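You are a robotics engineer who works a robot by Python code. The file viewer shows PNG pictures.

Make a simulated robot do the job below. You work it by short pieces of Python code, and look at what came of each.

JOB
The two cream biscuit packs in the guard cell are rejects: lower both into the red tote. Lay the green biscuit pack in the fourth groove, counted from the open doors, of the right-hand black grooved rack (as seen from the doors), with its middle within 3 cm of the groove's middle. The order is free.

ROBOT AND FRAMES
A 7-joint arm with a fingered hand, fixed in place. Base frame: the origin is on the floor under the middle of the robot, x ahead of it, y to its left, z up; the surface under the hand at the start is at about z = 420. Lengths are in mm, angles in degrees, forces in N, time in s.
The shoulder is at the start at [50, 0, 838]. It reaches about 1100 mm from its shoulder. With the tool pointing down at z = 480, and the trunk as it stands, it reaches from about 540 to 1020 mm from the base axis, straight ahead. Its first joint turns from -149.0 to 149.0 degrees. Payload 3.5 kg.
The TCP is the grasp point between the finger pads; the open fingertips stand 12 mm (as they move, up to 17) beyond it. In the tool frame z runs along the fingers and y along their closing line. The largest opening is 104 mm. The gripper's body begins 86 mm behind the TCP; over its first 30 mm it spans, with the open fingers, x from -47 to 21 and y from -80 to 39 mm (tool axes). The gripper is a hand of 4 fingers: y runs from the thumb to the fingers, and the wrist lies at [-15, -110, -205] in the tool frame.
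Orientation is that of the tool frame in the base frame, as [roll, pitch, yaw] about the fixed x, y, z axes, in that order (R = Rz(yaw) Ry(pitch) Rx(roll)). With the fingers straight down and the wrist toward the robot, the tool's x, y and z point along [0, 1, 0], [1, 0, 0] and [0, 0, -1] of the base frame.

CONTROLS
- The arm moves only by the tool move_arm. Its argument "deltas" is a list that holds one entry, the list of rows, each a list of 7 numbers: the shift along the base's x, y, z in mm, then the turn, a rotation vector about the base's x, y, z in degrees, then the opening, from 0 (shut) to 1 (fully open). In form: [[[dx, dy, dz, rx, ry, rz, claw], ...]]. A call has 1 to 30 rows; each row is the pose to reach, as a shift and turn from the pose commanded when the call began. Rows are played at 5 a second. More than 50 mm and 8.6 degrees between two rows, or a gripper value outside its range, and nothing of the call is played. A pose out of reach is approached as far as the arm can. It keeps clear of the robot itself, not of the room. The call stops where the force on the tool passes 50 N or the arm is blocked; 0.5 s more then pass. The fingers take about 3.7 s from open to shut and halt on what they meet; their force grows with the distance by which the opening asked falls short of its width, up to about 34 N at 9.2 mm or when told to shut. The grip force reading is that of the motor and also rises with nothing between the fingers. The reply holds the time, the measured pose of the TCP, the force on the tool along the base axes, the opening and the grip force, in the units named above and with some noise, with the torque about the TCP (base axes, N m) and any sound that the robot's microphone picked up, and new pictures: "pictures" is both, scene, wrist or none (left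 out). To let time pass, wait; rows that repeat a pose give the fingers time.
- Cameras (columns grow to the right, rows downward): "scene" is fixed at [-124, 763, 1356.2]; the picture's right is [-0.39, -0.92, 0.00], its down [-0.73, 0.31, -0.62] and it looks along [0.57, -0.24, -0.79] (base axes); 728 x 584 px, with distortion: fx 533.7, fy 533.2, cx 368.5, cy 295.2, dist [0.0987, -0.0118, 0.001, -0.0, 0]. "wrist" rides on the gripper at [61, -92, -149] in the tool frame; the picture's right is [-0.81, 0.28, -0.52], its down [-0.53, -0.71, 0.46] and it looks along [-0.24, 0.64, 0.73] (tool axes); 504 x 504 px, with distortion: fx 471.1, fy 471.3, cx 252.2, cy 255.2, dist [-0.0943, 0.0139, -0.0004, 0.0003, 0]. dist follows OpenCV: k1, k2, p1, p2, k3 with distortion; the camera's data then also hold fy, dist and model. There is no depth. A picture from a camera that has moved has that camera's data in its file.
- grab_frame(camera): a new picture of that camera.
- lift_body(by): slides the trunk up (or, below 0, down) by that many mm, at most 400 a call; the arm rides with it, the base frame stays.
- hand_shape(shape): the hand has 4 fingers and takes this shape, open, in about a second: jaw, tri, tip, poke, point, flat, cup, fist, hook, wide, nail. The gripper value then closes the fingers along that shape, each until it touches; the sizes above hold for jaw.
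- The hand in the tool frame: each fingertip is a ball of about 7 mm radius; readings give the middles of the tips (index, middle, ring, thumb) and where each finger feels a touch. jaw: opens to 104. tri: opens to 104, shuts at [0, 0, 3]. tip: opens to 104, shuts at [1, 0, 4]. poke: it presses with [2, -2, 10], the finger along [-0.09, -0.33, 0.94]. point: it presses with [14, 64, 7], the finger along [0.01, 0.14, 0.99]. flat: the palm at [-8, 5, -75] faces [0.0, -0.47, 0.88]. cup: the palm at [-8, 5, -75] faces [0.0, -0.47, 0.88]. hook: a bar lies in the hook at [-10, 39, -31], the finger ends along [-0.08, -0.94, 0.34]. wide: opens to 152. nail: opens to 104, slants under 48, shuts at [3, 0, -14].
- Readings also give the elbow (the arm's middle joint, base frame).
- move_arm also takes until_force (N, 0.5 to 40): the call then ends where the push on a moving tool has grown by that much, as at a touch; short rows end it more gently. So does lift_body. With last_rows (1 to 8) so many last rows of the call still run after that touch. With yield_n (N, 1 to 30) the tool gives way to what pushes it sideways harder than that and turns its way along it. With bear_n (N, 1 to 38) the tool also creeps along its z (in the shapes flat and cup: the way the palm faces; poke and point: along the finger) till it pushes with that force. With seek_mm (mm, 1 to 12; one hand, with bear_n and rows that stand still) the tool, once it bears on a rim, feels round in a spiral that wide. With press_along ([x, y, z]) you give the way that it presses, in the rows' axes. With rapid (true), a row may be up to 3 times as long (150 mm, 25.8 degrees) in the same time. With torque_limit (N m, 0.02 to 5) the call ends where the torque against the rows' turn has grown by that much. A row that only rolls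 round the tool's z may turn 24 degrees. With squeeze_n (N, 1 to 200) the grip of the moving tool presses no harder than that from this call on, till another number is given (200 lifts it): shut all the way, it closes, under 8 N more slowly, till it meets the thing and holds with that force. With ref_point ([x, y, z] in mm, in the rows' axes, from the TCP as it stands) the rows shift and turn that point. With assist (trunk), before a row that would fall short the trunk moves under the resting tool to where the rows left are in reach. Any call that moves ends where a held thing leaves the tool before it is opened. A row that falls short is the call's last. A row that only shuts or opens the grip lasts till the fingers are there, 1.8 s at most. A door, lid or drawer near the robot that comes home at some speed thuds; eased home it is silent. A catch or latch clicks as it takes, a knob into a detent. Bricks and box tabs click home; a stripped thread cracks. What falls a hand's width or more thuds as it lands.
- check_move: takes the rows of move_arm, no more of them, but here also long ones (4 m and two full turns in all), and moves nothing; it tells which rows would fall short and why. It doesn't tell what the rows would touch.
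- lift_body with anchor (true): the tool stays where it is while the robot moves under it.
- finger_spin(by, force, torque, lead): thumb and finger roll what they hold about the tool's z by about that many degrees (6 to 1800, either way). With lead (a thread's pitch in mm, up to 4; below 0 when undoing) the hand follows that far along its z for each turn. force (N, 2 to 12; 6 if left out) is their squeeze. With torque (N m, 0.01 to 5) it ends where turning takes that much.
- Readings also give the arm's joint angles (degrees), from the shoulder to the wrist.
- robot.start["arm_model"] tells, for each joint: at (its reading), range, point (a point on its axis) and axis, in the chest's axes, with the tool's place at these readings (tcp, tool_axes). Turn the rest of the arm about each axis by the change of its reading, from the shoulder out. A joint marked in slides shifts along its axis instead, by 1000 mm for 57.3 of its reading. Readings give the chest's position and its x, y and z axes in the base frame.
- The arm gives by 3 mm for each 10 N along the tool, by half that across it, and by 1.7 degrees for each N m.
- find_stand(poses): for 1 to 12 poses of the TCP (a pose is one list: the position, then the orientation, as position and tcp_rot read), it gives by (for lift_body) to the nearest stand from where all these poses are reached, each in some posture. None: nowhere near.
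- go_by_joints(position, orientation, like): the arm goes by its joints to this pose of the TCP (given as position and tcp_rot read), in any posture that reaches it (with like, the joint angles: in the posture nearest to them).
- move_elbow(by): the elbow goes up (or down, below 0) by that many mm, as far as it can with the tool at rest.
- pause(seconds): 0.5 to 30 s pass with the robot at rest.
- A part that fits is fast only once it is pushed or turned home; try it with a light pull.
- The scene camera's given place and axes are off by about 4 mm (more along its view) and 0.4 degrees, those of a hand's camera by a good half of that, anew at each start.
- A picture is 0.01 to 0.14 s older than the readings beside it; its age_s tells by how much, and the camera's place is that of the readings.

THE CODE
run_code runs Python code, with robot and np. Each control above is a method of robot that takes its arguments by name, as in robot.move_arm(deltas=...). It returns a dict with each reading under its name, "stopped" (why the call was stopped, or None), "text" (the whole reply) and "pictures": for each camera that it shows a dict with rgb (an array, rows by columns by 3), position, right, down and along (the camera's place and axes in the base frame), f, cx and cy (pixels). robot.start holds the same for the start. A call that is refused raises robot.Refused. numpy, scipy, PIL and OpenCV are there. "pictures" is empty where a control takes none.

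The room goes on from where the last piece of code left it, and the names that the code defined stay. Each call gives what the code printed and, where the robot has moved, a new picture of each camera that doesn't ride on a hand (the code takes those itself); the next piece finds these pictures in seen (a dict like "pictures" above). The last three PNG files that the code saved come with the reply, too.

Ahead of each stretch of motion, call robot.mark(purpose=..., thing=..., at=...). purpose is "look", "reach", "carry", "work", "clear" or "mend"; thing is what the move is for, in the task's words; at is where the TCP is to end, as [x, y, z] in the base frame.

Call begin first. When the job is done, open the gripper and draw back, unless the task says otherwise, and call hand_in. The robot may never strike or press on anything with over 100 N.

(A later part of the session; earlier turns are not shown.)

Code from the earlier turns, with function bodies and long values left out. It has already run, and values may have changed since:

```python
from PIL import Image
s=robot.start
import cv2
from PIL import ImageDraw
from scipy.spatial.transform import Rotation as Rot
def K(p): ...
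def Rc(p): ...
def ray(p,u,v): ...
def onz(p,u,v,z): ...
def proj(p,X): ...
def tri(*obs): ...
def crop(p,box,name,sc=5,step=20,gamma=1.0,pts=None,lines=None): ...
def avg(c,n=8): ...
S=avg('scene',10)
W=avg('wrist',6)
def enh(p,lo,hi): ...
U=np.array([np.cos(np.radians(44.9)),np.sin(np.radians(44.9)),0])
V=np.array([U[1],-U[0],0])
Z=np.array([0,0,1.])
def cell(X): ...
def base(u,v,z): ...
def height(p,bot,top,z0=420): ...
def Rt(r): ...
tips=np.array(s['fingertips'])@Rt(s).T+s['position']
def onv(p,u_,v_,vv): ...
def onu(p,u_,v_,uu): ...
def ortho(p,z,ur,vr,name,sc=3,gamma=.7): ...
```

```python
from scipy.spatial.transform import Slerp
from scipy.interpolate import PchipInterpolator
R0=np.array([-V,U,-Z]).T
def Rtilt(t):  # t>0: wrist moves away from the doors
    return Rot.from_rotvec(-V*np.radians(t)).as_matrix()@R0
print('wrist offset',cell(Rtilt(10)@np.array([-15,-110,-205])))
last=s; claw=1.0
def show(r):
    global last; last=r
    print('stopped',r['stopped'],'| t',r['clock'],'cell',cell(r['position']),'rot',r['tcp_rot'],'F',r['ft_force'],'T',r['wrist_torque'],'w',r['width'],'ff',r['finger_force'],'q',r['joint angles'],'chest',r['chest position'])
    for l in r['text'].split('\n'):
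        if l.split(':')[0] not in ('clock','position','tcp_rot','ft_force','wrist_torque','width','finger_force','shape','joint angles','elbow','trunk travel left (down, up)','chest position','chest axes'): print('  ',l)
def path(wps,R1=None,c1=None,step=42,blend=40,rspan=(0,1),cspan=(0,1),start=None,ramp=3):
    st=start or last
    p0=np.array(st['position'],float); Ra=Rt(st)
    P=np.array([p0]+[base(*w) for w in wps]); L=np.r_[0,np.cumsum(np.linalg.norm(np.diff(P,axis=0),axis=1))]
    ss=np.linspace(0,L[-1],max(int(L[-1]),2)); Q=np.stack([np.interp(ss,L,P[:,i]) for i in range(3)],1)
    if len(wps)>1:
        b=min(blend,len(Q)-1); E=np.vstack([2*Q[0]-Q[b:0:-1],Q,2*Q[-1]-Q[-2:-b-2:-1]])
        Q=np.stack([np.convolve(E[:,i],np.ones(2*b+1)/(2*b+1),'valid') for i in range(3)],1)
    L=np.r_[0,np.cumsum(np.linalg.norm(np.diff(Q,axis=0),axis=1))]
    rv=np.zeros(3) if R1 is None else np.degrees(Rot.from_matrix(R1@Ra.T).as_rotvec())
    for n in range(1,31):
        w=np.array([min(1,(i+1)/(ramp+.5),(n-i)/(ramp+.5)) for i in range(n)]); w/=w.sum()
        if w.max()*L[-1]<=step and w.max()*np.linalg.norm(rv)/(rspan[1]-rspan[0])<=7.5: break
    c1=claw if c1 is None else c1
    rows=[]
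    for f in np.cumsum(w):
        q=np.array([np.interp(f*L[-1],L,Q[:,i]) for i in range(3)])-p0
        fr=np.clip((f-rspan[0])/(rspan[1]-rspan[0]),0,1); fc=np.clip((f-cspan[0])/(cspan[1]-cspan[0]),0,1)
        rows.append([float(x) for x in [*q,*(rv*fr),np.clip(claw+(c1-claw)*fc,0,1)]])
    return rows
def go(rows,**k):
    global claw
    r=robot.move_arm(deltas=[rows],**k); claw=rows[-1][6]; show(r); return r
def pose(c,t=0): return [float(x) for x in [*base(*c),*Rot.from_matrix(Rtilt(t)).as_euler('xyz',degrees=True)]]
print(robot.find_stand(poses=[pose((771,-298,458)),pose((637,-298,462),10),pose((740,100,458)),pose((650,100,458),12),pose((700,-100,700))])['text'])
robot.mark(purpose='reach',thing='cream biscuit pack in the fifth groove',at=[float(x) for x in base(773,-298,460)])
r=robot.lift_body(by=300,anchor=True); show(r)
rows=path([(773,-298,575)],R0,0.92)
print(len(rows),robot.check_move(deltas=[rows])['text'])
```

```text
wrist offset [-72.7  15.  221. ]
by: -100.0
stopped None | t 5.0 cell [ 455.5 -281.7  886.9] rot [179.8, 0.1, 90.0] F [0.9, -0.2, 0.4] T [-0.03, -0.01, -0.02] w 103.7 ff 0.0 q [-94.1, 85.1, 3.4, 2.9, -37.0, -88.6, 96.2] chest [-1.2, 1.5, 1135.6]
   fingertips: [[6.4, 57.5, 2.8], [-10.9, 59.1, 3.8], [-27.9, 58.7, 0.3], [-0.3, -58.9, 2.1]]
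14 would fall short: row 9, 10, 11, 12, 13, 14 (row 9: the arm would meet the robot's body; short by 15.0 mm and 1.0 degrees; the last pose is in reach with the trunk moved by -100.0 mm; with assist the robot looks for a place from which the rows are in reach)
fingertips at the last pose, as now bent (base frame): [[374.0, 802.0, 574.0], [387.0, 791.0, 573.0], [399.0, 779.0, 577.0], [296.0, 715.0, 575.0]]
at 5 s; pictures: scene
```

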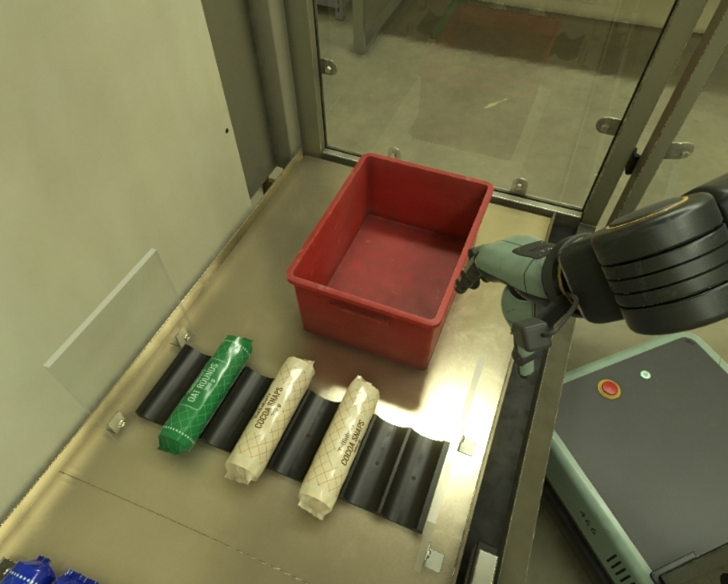

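```python
WO=np.array([-15,-110,-205.])
def one(c,R):
    p0=np.array(last['position']); rv=np.degrees(Rot.from_matrix(R@Rt(last).T).as_rotvec())
    return [float(x) for x in [*(base(*c)-p0),*rv,claw]]
def chk(*cr): return robot.check_move(deltas=[[one(c,R) for c,R in cr]])['text'].split('\n')[0]
sh=np.array([50,0,last['chest position'][2]])
for (u,v,t) in [(773,-298,0),(637,-298,10),(905,-298,0),(740,100,0),(650,100,12),(700,-100,0)]:
    lo,hi=450,900
    for i in range(7):
        m=(lo+hi)/2; tx=chk(((u,v,900),Rtilt(t)),((u,v,m),Rtilt(t)))
        if 'would fall short' in tx: lo=m; why=tx
        else: hi=m
    w=base(u,v,hi)+Rtilt(t)@WO-sh
    print(u,v,t,'zmin',hi,'pitch',np.degrees(np.arctan2(w[2],np.hypot(*w[:2]))),'az',np.degrees(np.arctan2(w[1],w[0])),why)
for c,t in [((773,-298,458),0),((637,-298,460),10),((637,-298,460),30),((905,-298,458),0),((704,-298,458),0),((740,100,458),0),((650,100,458),12),((700,-100,700),0)]:
    print(c,t,robot.find_stand(poses=[pose(c,t)])['text'])
S1=avg('scene',6); crop(S1,(440,140,728,400),'c.png',sc=4,gamma=.7)
```

```text
773 -298 0 zmin 653.90625 pitch -21.465117695414225 az 71.79292365857121 would fall short: row 2 (row 2: the arm would meet the robot's body; short by 5.0 mm and 0.0 degrees; the last pose is in reach with the trunk moved by -50.0 mm; with assist the robot looks for a place from which the rows are in reach)
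637 -298 10 zmin 671.484375 pitch -21.499053831682986 az 75.94194882946259 would fall short: row 2 (row 2: the arm would meet the robot's body; short by 6.0 mm and 0.0 degrees; the last pose is in reach with the trunk moved by -50.0 mm; with assist the robot looks for a place from which the rows are in reach)
905 -298 0 zmin 632.8125 pitch -19.878912495201053 az 67.63549975517248 would fall short: row 2 (row 2: joint 3, 4 at its end (1 is at the shoulder); short by 8.0 mm and 0.0 degrees; the last pose is in reach with the trunk moved by -50.0 mm; with assist the robot looks for a place from which the rows are in reach)
740 100 0 zmin 597.65625 pitch -29.030150436334008 az 37.264772481954225 would fall short: row 2 (row 2: the arm would meet the robot's body; short by 7.0 mm and 0.0 degrees; the last pose is in reach with the trunk moved by -50.0 mm; with assist the robot looks for a place from which the rows are in reach)
650 100 12 zmin 604.6875 pitch -28.97488489283931 az 36.648268657540946 would fall short: row 2 (row 2: the arm would meet the robot's body; short by 5.0 mm and 0.0 degrees; the last pose is in reach with the trunk moved by -50.0 mm; with assist the robot looks for a place from which the rows are in reach)
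700 -100 0 zmin 710.15625 pitch -21.22921900315846 az 57.13833800958543 would fall short: row 2 (row 2: the arm would meet the robot's body; short by 3.0 mm and 0.0 degrees; the last pose is in reach with the trunk moved by -50.0 mm; with assist the robot looks for a place from which the rows are in reach)
(773, -298, 458) 0 by: -400.0
(637, -298, 460) 10 by: -300.0
(637, -298, 460) 30 by: -400.0
(905, -298, 458) 0 by: None
(704, -298, 458) 0 by: -300.0
(740, 100, 458) 0 by: -200.0
(650, 100, 458) 12 by: -200.0
(700, -100, 700) 0 by: -100.0
at 5 s; pictures: scene, c.png
```

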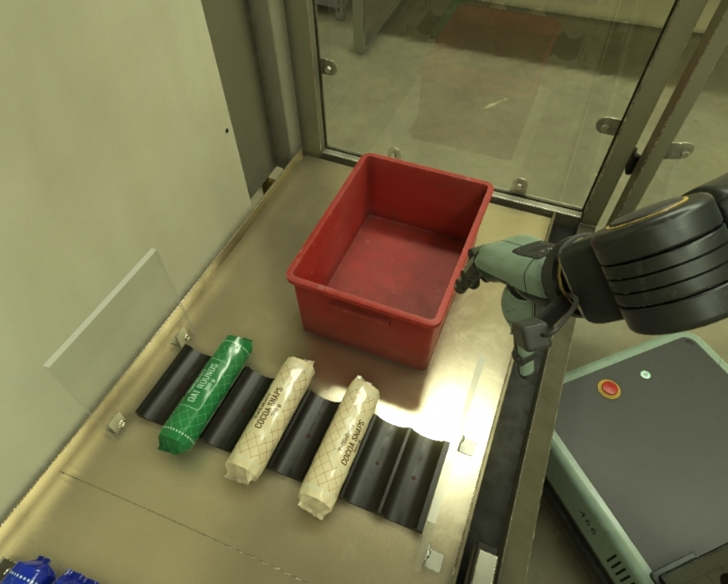

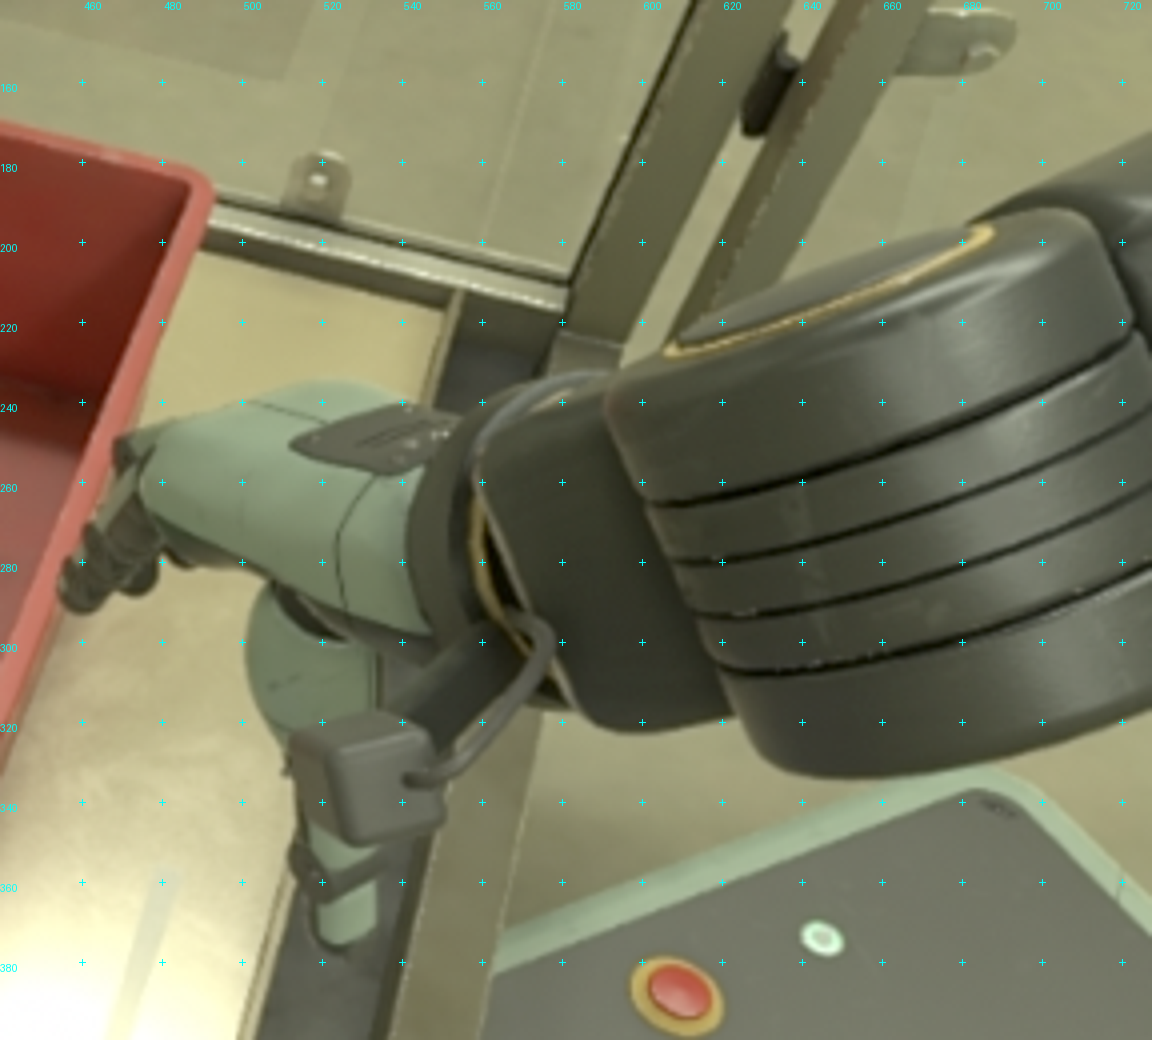

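```python
rows=path([(773,-298,770)],Rtilt(10),0.92)
tx=robot.check_move(deltas=[rows])['text']; print(len(rows),tx)
assert 'would fall short' not in tx
robot.mark(purpose='reach',thing='cream biscuit pack in the fifth groove',at=[float(x) for x in base(773,-298,460)])
rA=go(rows)
WA=avg('wrist',2); SA=avg('scene',2)
rB=robot.lift_body(by=-196); show(rB)
WB=avg('wrist',3); SB=avg('scene',3)
crop(WA,(0,0,504,504),'a.png',sc=3,gamma=.7)
crop(WB,(0,0,504,504),'b.png',sc=3,gamma=.7)
crop(SB,(180,180,728,584),'c.png',sc=3,gamma=.7)
```

```text
11 every row is in reach
fingertips at the last pose, as now bent (base frame): [[373.0, 801.0, 759.0], [386.0, 790.0, 757.0], [398.0, 778.0, 761.0], [296.0, 716.0, 780.0]]
stopped None | t 8.4 cell [ 773.6 -298.3  771.4] rot [-170.1, 0.0, 134.6] F [-0.1, -0.1, 0.8] T [0.05, -0.03, 0.03] w 92.6 ff 0.1 q [-70.5, 79.0, 10.2, 9.8, -13.9, -55.2, 31.4] chest [-0.7, 1.9, 1135.6]
   fingertips: [[5.3, 55.1, 4.7], [-11.1, 56.7, 4.0], [-26.6, 54.8, 0.0], [-0.7, -55.9, 2.3]]
   joints allow a turn about the tool's z of: [70.0, -100.0]
stopped None | t 11.3 cell [ 773.7 -297.4  574.8] rot [-170.1, -0.1, 134.6] F [-0.4, -0.6, -0.2] T [0.01, 0.01, 0.02] w 92.6 ff 0.1 q [-70.4, 78.8, 10.3, 9.8, -13.9, -55.0, 31.4] chest [-0.7, 1.9, 944.5]
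   fingertips: [[5.3, 55.1, 4.7], [-11.1, 56.7, 4.0], [-26.6, 54.8, 0.0], [-0.7, -55.9, 2.3]]
at 11 s; pictures: scene, a.png, b.png, c.png
```

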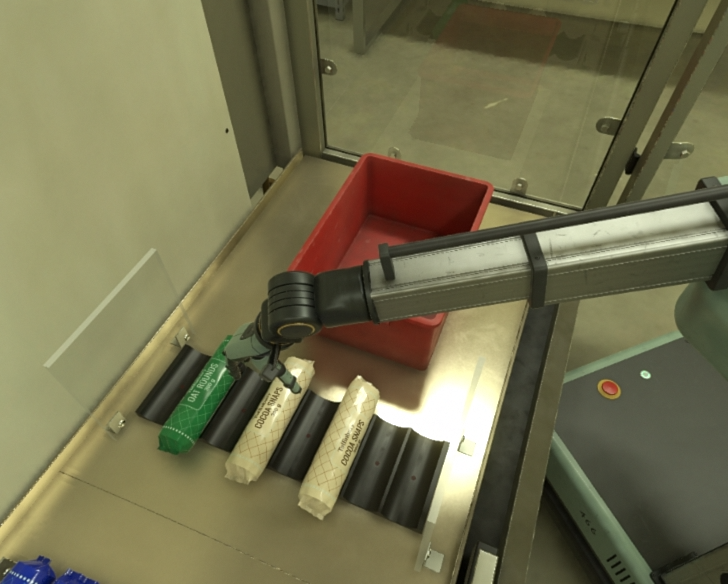

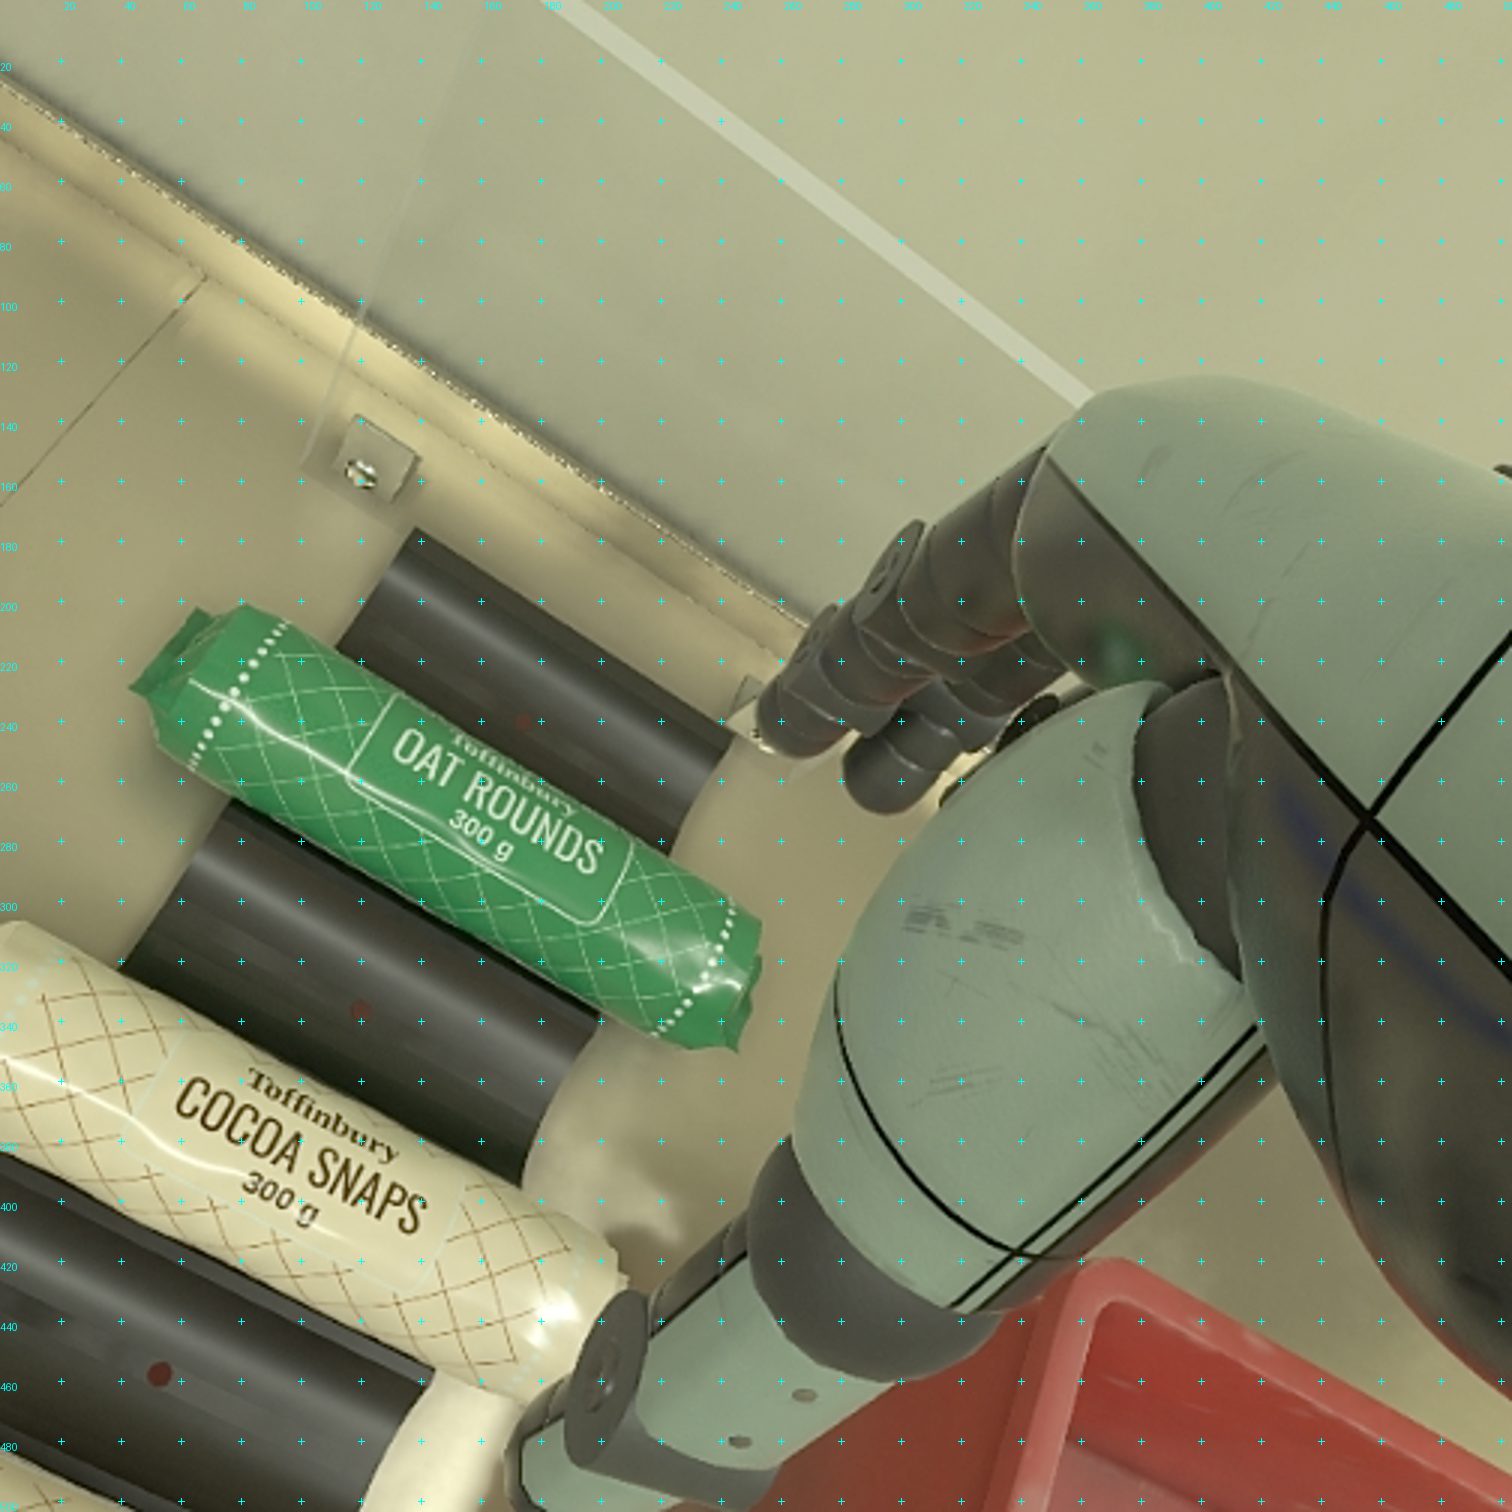

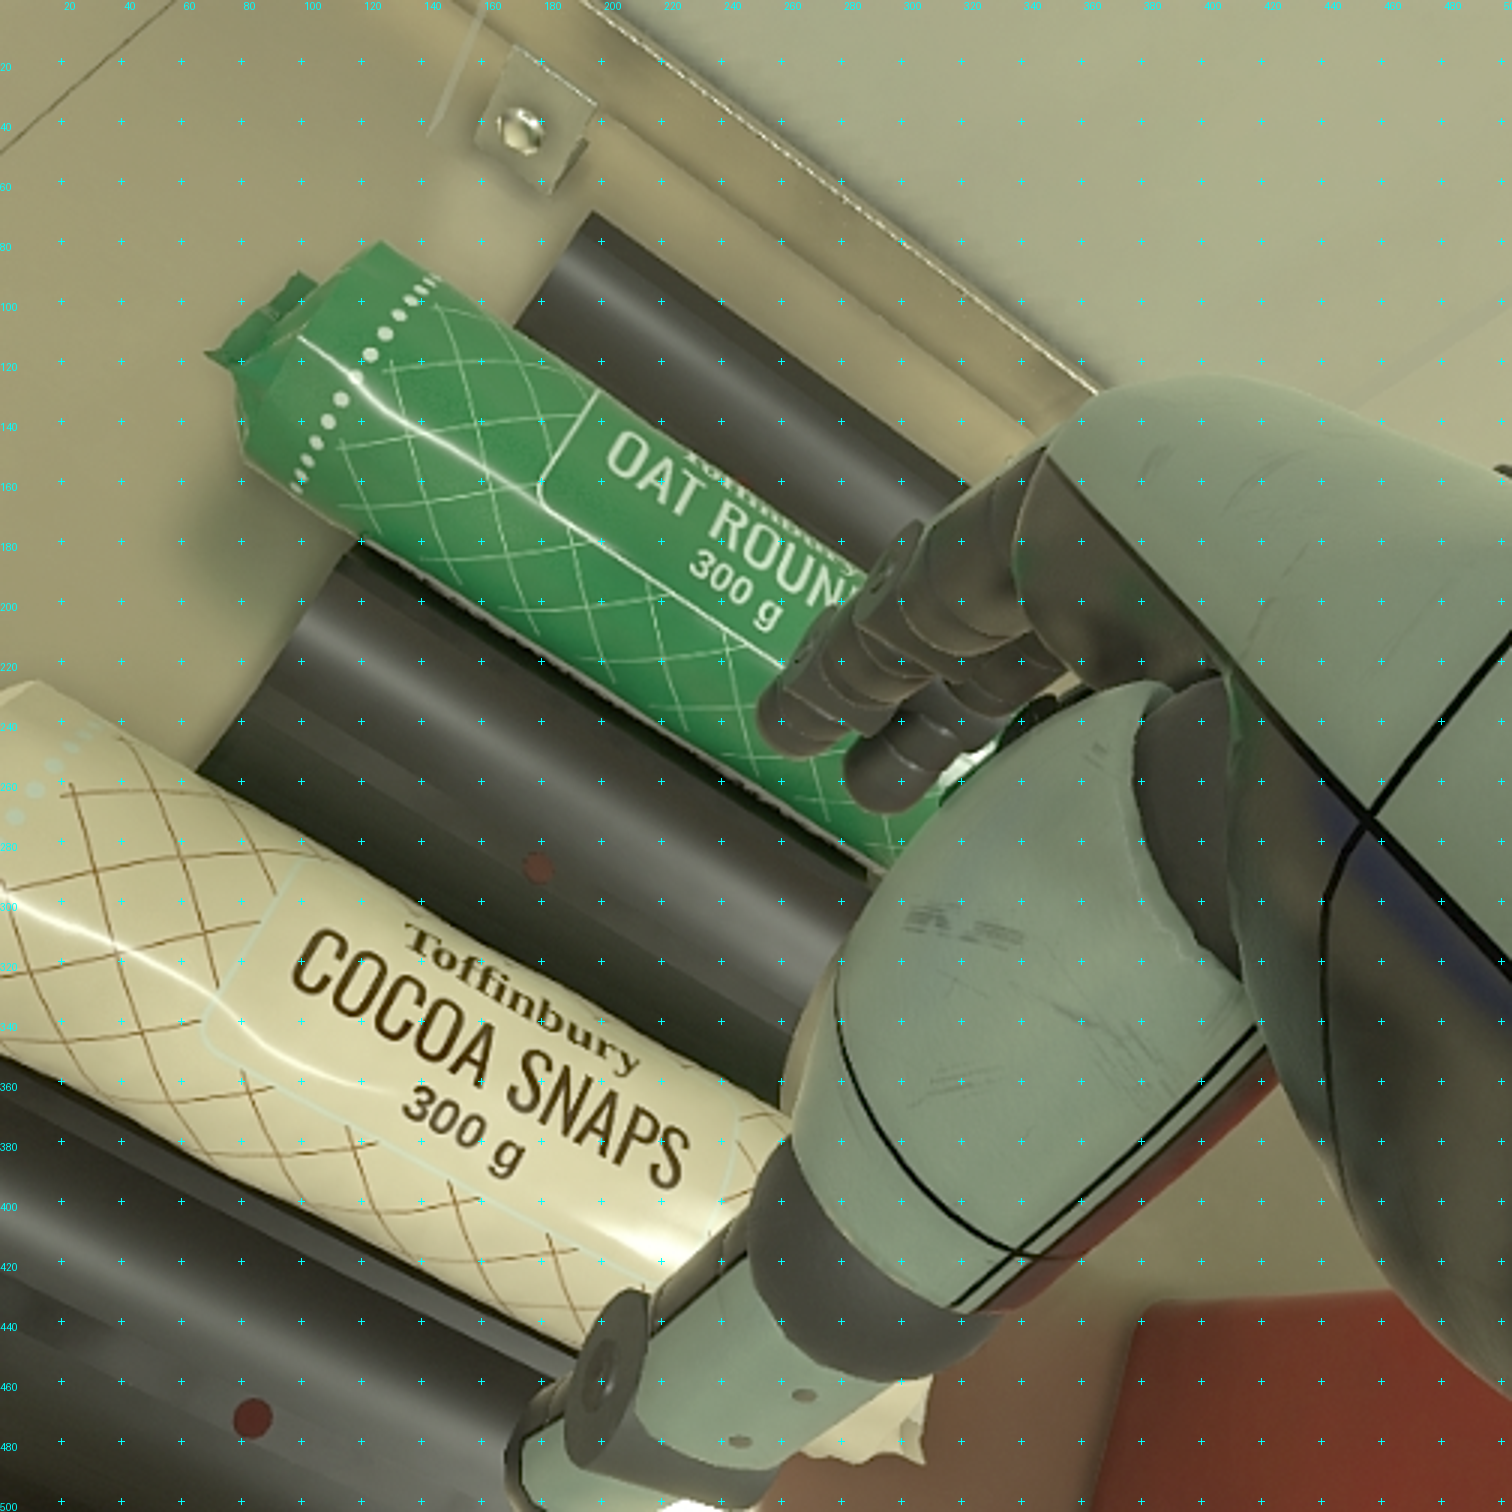

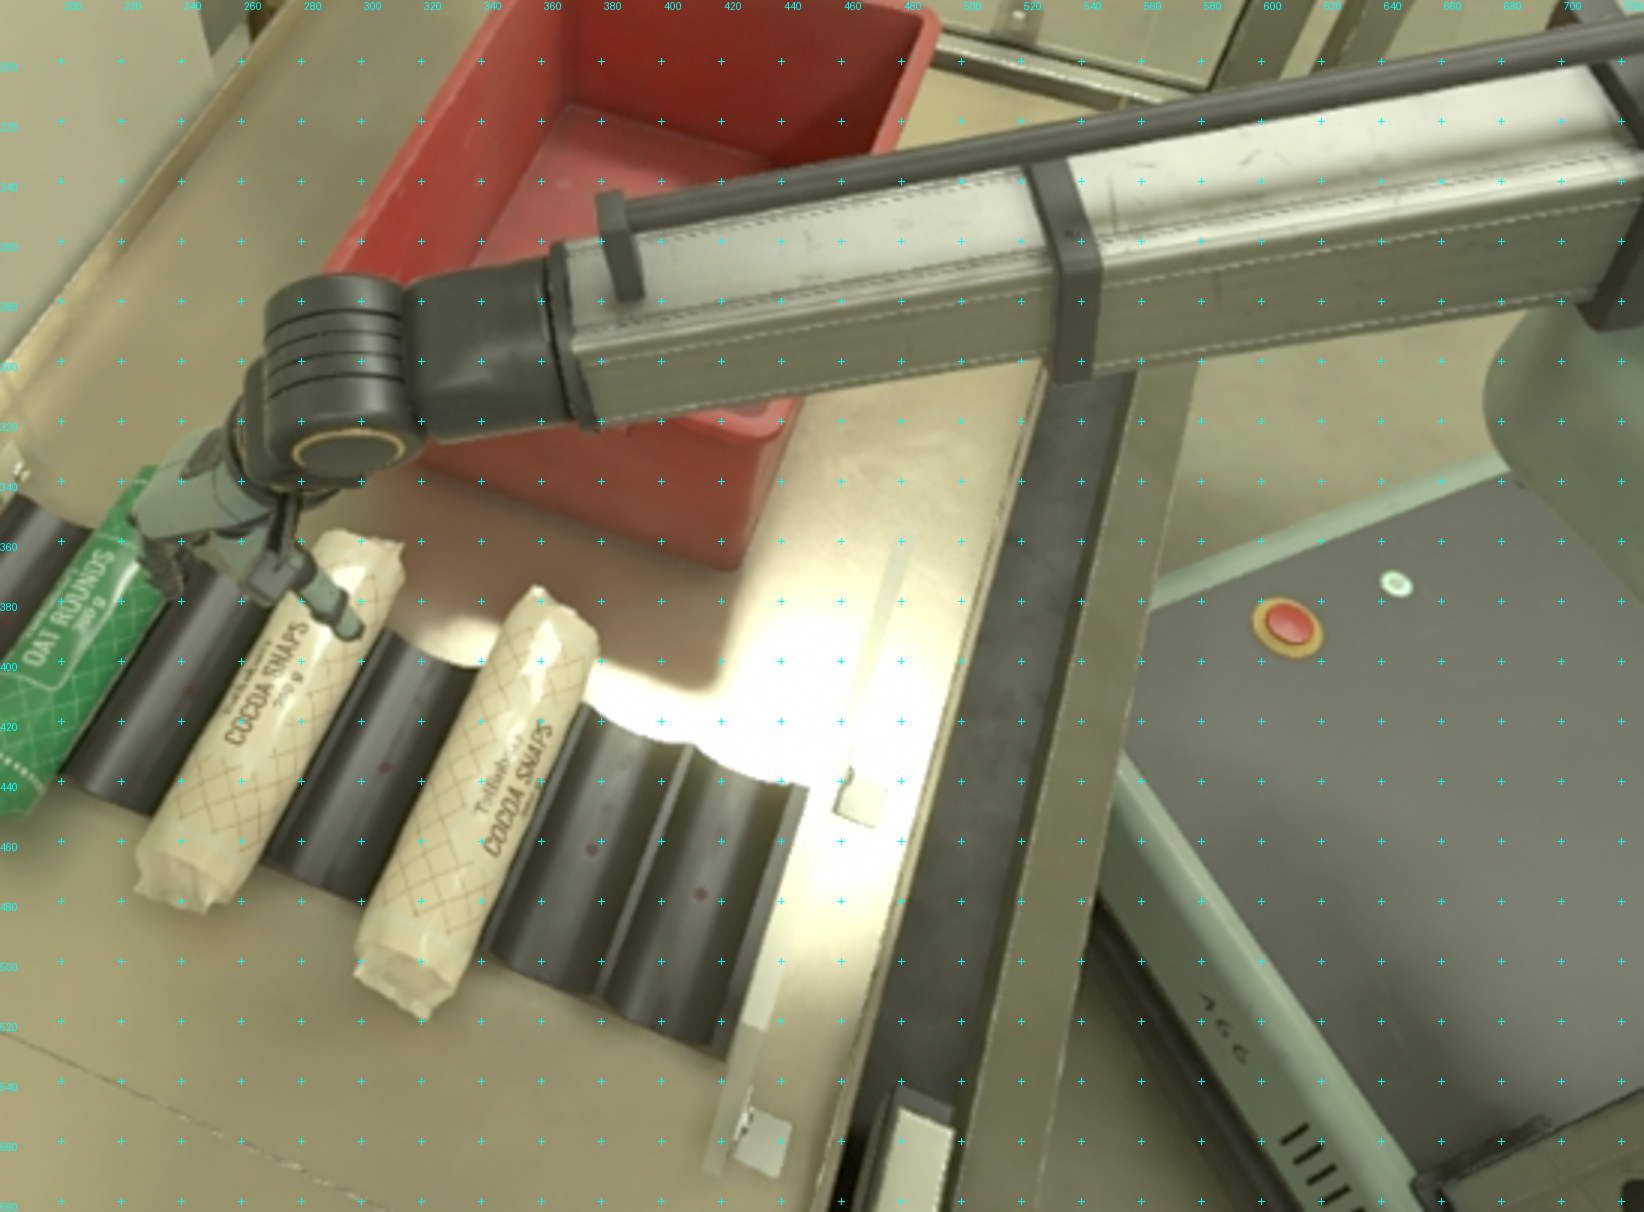

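```python
from scipy.optimize import least_squares
def px(x,y,sc=3,o=(0,0)): return (x/sc-.5+o[0],y/sc-.5+o[1])
views={'S':S,'W':W,'A':WA,'B':WB}
obs={'d1':{'S':(413.1,477.6),'W':(11.3,430.7)},
'd2':{'S':(376.6,462.8)},
'd4':{'S':(307.8,435.3),'A':px(159,1374),'B':px(253,1418)},
'd6':{'S':(243.1,410.2),'A':px(361,1009),'B':px(538,868)},
'd8':{'S':(181.5,386.5),'A':px(524,721)},
'rackc':{'S':(135,411.5),'A':px(415,526),'B':px(593,210)},
'gtipL':{'A':px(129,686),'B':px(204,353)},
'gtipR':{'S':(251.7,339.5),'W':(44.3,141),'A':px(738,1052)},
'tip5':{'S':(314,360),'W':(68,219.5),'B':px(926,1464)},
'gO':{'S':(191,397.5),'A':px(408,746),'B':px(625,453)},
'c0':{'A':px(274,1192),'B':px(449,1121)},
'rimNL':{'S':(292.5,274),'W':(141.5,115),'A':px(1106,1299)},
'ridge12':{'S':(409.3,427.5),'W':(71.5,381)},
'ridge45':{'S':(308,389.5),'A':px(435,1376)},
'guard':{'S':(481.5,357),'W':(206.5,392.5)},
'spot':{'S':(367.3,240.5),'W':(249.5,197.5)},
'tip3':{'S':(358.5,375),'W':(87,276.5)},
}
def adj(p,e):
    q=dict(p); R=Rc(p); u_,_,vt=np.linalg.svd(R); R=u_@vt
    R2=Rot.from_rotvec(np.radians(e[:3])).as_matrix()@R
    q['right'],q['down'],q['along']=R2; q['position']=np.array(p['position'])+R.T@e[3:6]; return q
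names=[k for k in obs if not k.startswith('d')]
X0=[onz(views[list(obs[k])[0]],*list(obs[k].values())[0],{'guard':680,'rimNL':600}.get(k,450)) for k in names]
def unpack(x):
    cams={'S':adj(S,x[:6])}
    for i,k in enumerate('WAB'): cams[k]=adj(views[k],x[6:12]+x[12+6*i:18+6*i])
    u0,v0,z0,pit,a=x[30:35]
    pts={'d%d'%i:base(u0+(i-4)*pit,v0+(i-4)*pit*a,z0) for i in range(1,9)}
    for i,k in enumerate(names): pts[k]=x[35+3*i:38+3*i]
    return cams,pts
def res(x):
    cams,pts=unpack(x); r=[x[:3]/.4,x[3:6]/np.array([4,4,6]),x[6:9]/.25,x[9:12]/2.3]
    for i in range(3): r+=[x[12+6*i:15+6*i]/.08,x[15+6*i:18+6*i]/.5]
    for k,o in obs.items():
        for c,uv in o.items(): r.append((proj(cams[c],pts[k])[0]-uv)/(.4 if k[0]=='d' else 1.0))
    r.append((proj(cams['S'],np.array(rB['fingertips'][3])@Rt(rB).T+rB['position'])[0]-(295.3,388))/2.5)
    return np.concatenate(r)
sol=least_squares(res,np.r_[np.zeros(30),704,-298,426,67,0,np.ravel(X0)],loss='soft_l1')
cams,pts=unpack(sol.x); sd=np.sqrt(np.diag(np.linalg.inv(sol.jac.T@sol.jac)))
np.set_printoptions(precision=2); print(sol.cost,sol.x[:12],sol.x[30:35],sd[30:35]); np.set_printoptions(precision=1)
for k in obs: print(k,cell(pts[k]),{c:proj(cams[c],pts[k])[0]-uv for c,uv in obs[k].items()})
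def cyl(edges):
    def rr(x):
        out=[]
        for c,uv,sg in edges:
            o,d=ray(cams[c],*uv); o=cell(o)[[0,2]]; d=cell(d)[[0,2]]; d/=np.linalg.norm(d); n=np.array([-d[1],d[0]])
            out.append(sg*(n@(o-x[:2]))-x[2])
        return out
    z=least_squares(rr,[800,455,30]); return z.x,z.fun
sp=lambda u:proj(S,base(u,-300,458))[0]
print('C5',cyl([('S',sp(805.5),1),('S',sp(738),-1),('A',px(300,1068),1),('A',px(200,1254),-1),('B',px(400,890),1),('B',px(600,1010),1),('B',px(300,1212),-1),('B',px(100,1108),-1),('W',(10,188.5),1),('W',(10,236),-1)]))
print('G',cyl([('S',sp(941.5),1),('S',sp(873),-1),('A',px(500,757),1),('A',px(400,895),-1),('B',px(600,389),1),('B',px(600,682),-1),('W',(10,110.5),1),('W',(10,152),-1)]))
for i in range(4): print('tip',proj(cams['B'],np.array(rB['fingertips'][i])@Rt(rB).T+rB['position'])*3+1.5)
eS,eW=sol.x[:6],sol.x[6:12]
def armbox(r,h,a,b):
    w=np.array(r['position'])+Rt(r)@WO; shd=np.array(r['chest position'])+[50.9,-1,.6]; d=(shd-w)/np.linalg.norm(shd-w)
    e1=np.cross(d,Z); e1/=np.linalg.norm(e1); e2=np.cross(e1,d)
    return [np.array([w+d*t+h*(i*e1+j*e2) for t in np.linspace(a,b,5)]) for i in(-1,1) for j in(-1,1)]
crop(adj(SB,eS),(220,180,728,400),'c.png',sc=3,gamma=.7,step=0,lines=armbox(rB,26,100,260)+armbox(rB,32,280,420))
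```

```text
5.887982637527581 [ 0.25  0.31  0.04 -1.52  1.68 -1.83  0.07  0.14  0.    1.23  1.23 -0.08] [ 708.03 -305.17  424.17   67.5    -0.  ] [1.73 2.16 3.26 0.36 0.  ]
d1 [ 505.5 -304.6  424.2] {'S': array([-0.1, -0. ]), 'W': array([-0.1,  0.1])}
d2 [ 573.  -304.8  424.2] {'S': array([0.1, 0. ])}
d4 [ 708.  -305.2  424.2] {'S': array([0. , 0.1]), 'A': array([ 0.2, -0.1]), 'B': array([0.1, 0.1])}
d6 [ 843.  -305.6  424.2] {'S': array([-0.1, -0.1]), 'A': array([-0.1,  0.4]), 'B': array([-0. , -0.2])}
d8 [ 978.  -306.   424.2] {'S': array([-0.1,  0. ]), 'A': array([-0.1, -0. ])}
rackc [1017.5 -383.8  440.2] {'S': array([-0.1, -0.5]), 'A': array([0.1, 0.1]), 'B': array([-0.3,  0. ])}
gtipL [ 887.9 -430.6  464.9] {'A': array([-0.2, -0. ]), 'B': array([0.1, 0. ])}
gtipR [ 888.  -181.   462.6] {'S': array([ 0.6, -0. ]), 'W': array([ 0.7, -0.2]), 'A': array([-0.5, -0.5])}
tip5 [ 752.7 -179.7  465.3] {'S': array([0.2, 0.3]), 'W': array([ 0.7, -1.1]), 'B': array([-0.4,  0. ])}
gO [ 912.  -342.7  488.7] {'S': array([-0. ,  1.3]), 'A': array([-0.3,  0.1]), 'B': array([ 0.5, -0. ])}
c0 [ 767.1 -307.5  478.7] {'A': array([-0.1, -0.2]), 'B': array([0. , 0.1])}
rimNL [828.2 -93.5 594.5] {'S': array([-0.6,  0.1]), 'W': array([-0. ,  0.2]), 'A': array([0.1, 0.2])}
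ridge12 [ 540.7 -225.7  434.4] {'S': array([-0.1, -0.1]), 'W': array([-0. ,  0.1])}
ridge45 [ 743.5 -226.5  437.9] {'S': array([ 0.9, -0.5]), 'A': array([-0.2, -0.4])}
guard [ 455.8 -189.9  678.8] {'S': array([-0.1, -0.1]), 'W': array([-0. ,  0.1])}
spot [799.2 202.1 408.9] {'S': array([ 0. , -0.1]), 'W': array([-0.,  0.])}
tip3 [ 658.5 -182.8  476.8] {'S': array([-0. , -0.1]), 'W': array([-0. ,  0.1])}
C5 (array([775.8, 454.1,  31.7]), array([ 0.4, -0.1,  0.3,  0.4,  0.3, -0.3, -0.1,  0.1, -0.6, -0.3]))
G (array([908.9, 458.6,  29.8]), array([ 1.3, -0.1, -0.4,  1.3,  0.3, -1.6, -1.3,  0.4]))
tip [[796.9 731.2]]
tip [[884.  777.2]]
tip [[971.9 825.8]]
tip [[ 589.  1462.2]]
at 11 s; pictures: c.png
```

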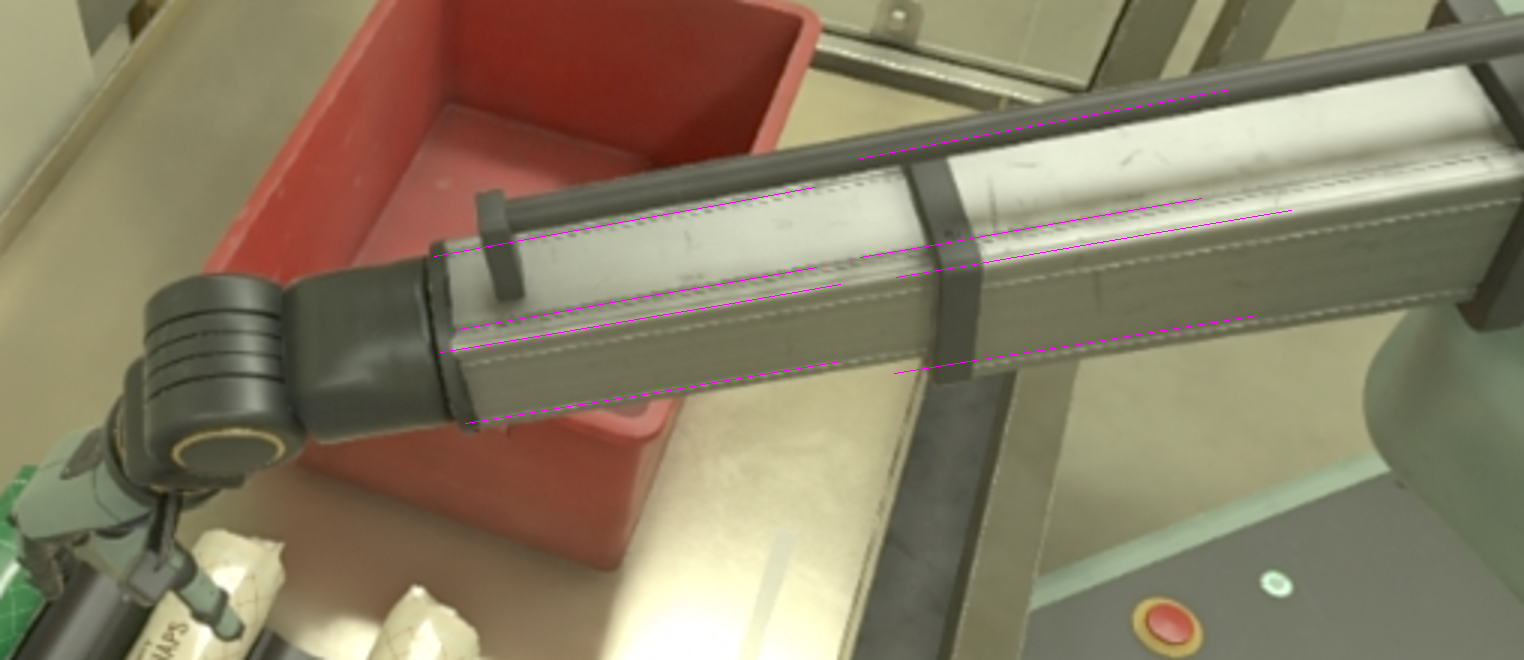

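```python
rows=path([(776,-308,457)],Rtilt(5),0.88,step=30,rspan=(0,.7))
tx=robot.check_move(deltas=[rows])['text']; print(len(rows),tx)
assert 'would fall short' not in tx
robot.mark(purpose='reach',thing='cream biscuit pack in the fifth groove',at=[float(x) for x in base(776,-308,457)])
r=go(rows)
if not r['stopped'] and np.linalg.norm(r['ft_force'])<4 and np.linalg.norm(cell(r['position'])-[776,-308,457])<4:
    r=go([[0,0,0,0,0,0,0]],squeeze_n=15)
def pics():
    global Wn,Sn
    Wn=adj(avg('wrist',1),eW); Sn=adj(avg('scene',2),eS)
    crop(Wn,(0,0,504,504),'a.png',sc=2,gamma=.7,step=0)
    crop(Sn,(120,130,560,560),'c.png',sc=3,gamma=.7,step=0)
pics()
```

```text
6 every row is in reach
fingertips at the last pose, as now bent (base frame): [[366.0, 809.0, 449.0], [379.0, 797.0, 448.0], [390.0, 786.0, 453.0], [293.0, 726.0, 461.0]]
stopped None | t 12.9 cell [ 774.2 -309.2  456.5] rot [-174.6, 0.3, 135.1] F [0.6, 0.3, 0.4] T [-0.04, 0.0, -0.04] w 91.3 ff 0.1 q [-71.8, 69.6, 11.0, 10.5, -20.5, -42.7, 38.4] chest [-0.7, 1.9, 944.5]
   fingertips: [[6.4, 52.5, 4.3], [-11.0, 52.7, 4.0], [-27.0, 53.5, 0.9], [-0.2, -54.2, 2.0]]
   joints allow a turn about the tool's z of: [60.0, -90.0]
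stopped None | t 15.1 cell [ 774.4 -309.   456.7] rot [-174.5, 0.3, 135.3] F [0.0, 0.4, 0.0] T [0.01, -0.04, 0.03] w 56.3 ff 15.5 q [-71.8, 69.6, 11.0, 10.5, -20.5, -42.7, 38.3] chest [-0.7, 1.9, 944.5]
   mean force: [0.22, 0.32, 0.02]
   fingertips: [[5.7, 33.6, 3.8], [-11.2, 35.7, 4.2], [-26.5, 35.2, 0.7], [1.1, -37.2, 2.8]]
   touch: [[6.1, 29.6, 3.0], [-11.6, 30.3, 2.5], [-27.1, 30.4, 0.8], [-0.1, -32.7, 2.5]]
   joints allow a turn about the tool's z of: [60.0, -90.0]
at 15 s; pictures: scene, a.png, c.png
```

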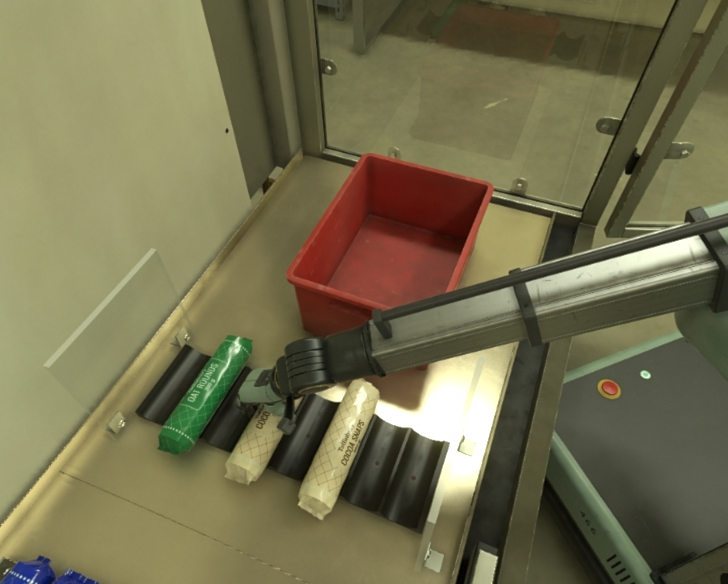

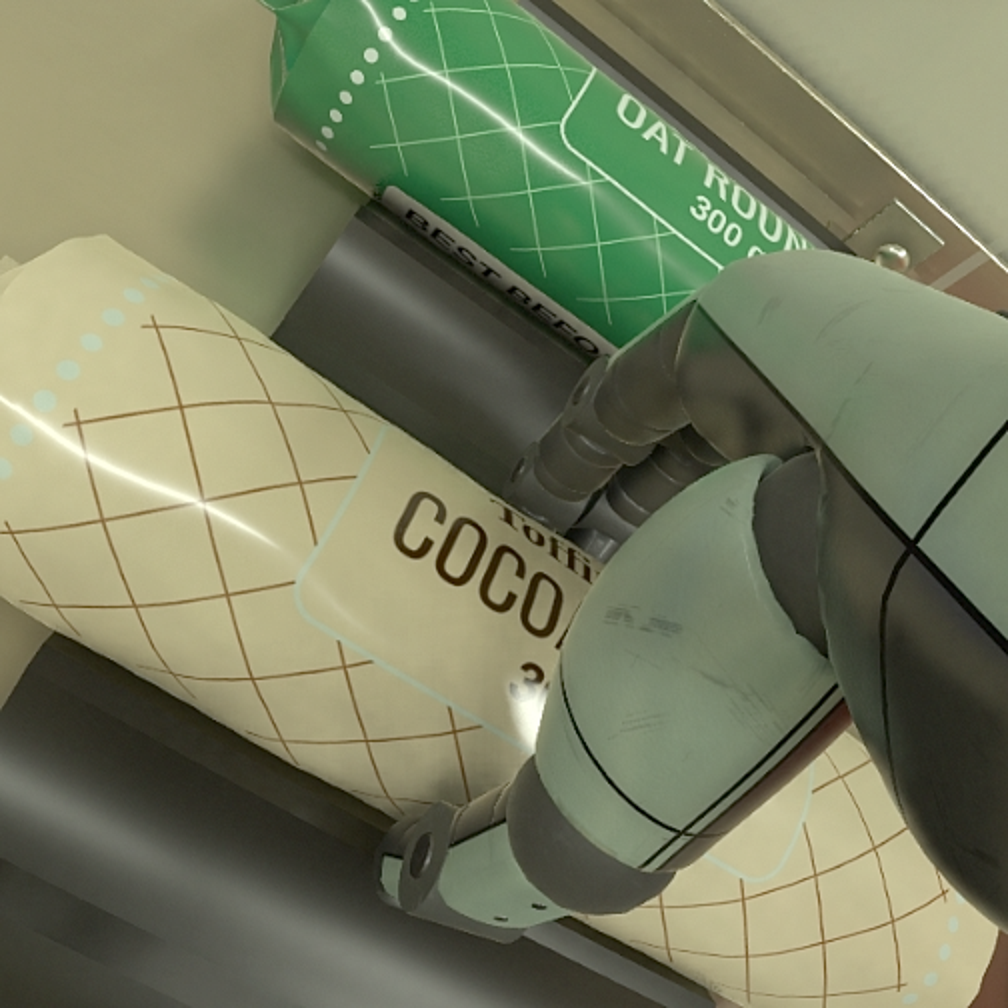

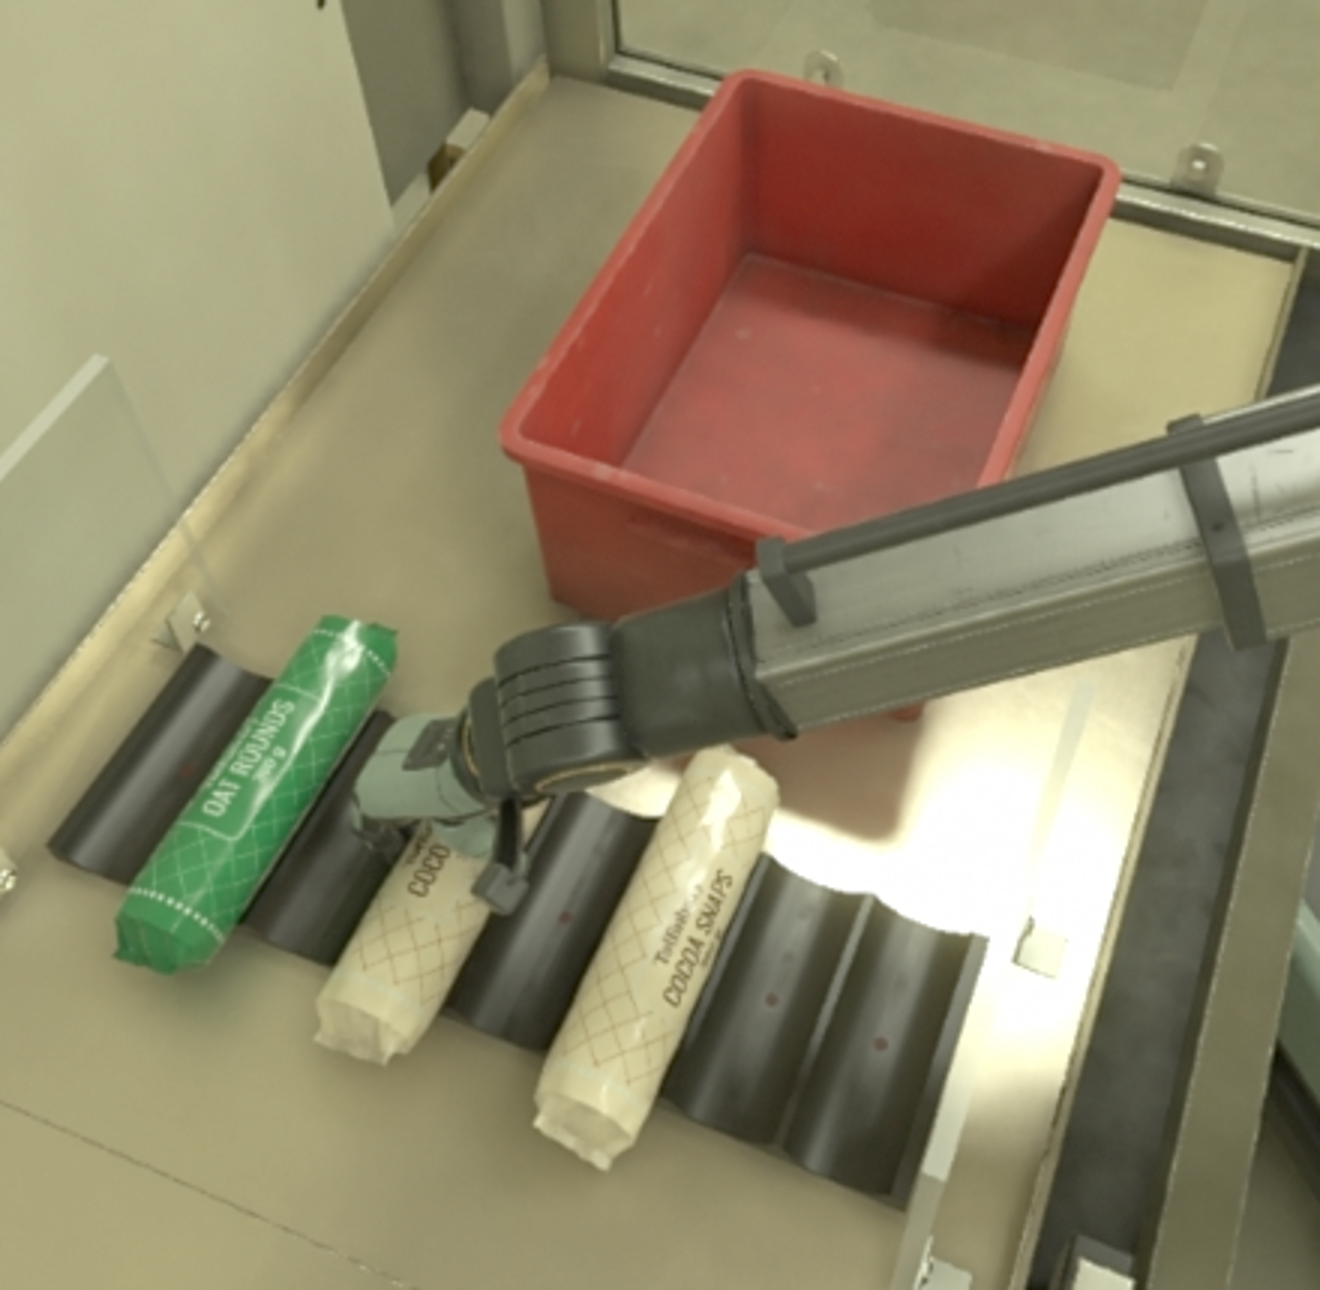

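```python
print([cell(onz(cams['S'],*a,596)) for a in [(292.5,274),(434,318.3),(486.5,186),(368.5,155.5)]], cell(onz(cams['S'],369,214,422)),cell(onz(cams['S'],326.5,285,422)))
rows=path([(774,-305,690),(750,92,690),(750,92,475)],Rtilt(5),0,step=38,blend=80,ramp=4)
print(np.array([cell(np.array(last['position'])+r_[:3]) for r_ in rows]).round())
tx=robot.check_move(deltas=[rows])['text']; print(len(rows),tx)
assert 'would fall short' not in tx
robot.mark(purpose='carry',thing='cream biscuit pack into the red tote',at=[float(x) for x in base(750,92,455)])
r=go(rows)
pics()
```

```text
[array([826.7, -93.9, 596. ]), array([552.1, -91.2, 596. ]), array([556.3, 278.1, 596. ]), array([827.3, 280.4, 596. ])] [825.  276.3 422. ] [827.1  28.8 422. ]
[[ 774. -309.  465.]
 [ 774. -309.  481.]
 [ 774. -308.  506.]
 [ 774. -308.  538.]
 [ 774. -307.  575.]
 [ 774. -306.  611.]
 [ 774. -300.  647.]
 [ 772. -278.  676.]
 [ 770. -244.  689.]
 [ 768. -207.  690.]
 [ 766. -171.  690.]
 [ 764. -134.  690.]
 [ 761.  -98.  690.]
 [ 759.  -61.  690.]
 [ 757.  -24.  690.]
 [ 755.   12.  690.]
 [ 753.   48.  685.]
 [ 751.   77.  663.]
 [ 750.   91.  630.]
 [ 750.   92.  593.]
 [ 750.   92.  556.]
 [ 750.   92.  524.]
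 [ 750.   92.  499.]
 [ 750.   92.  483.]
 [ 750.   92.  475.]]
25 every row is in reach
fingertips at the last pose, as now bent (base frame): [[617.0, 492.0, 469.0], [630.0, 481.0, 469.0], [641.0, 470.0, 473.0], [571.0, 439.0, 476.0]]
stopped None | t 20.6 cell [750.8  92.6 476.3] rot [-175.0, 0.0, 134.8] F [0.8, -1.0, -3.8] T [-0.02, 0.0, 0.0] w 55.8 ff 14.8 q [-38.2, 68.0, 8.1, 7.7, 5.9, -36.3, -10.2] chest [-0.2, 1.6, 944.5]
   fingertips: [[5.7, 33.6, 3.8], [-11.2, 35.7, 4.2], [-27.2, 34.8, 1.1], [0.3, -37.1, 2.9]]
   touch: [[6.2, 30.5, 3.9], [-10.3, 29.9, 3.6], [-27.2, 30.3, 0.8], [-0.1, -32.0, 2.9]]
   joints allow a turn about the tool's z of: [160.0, -130.0]
at 21 s; pictures: scene, a.png, c.png
```

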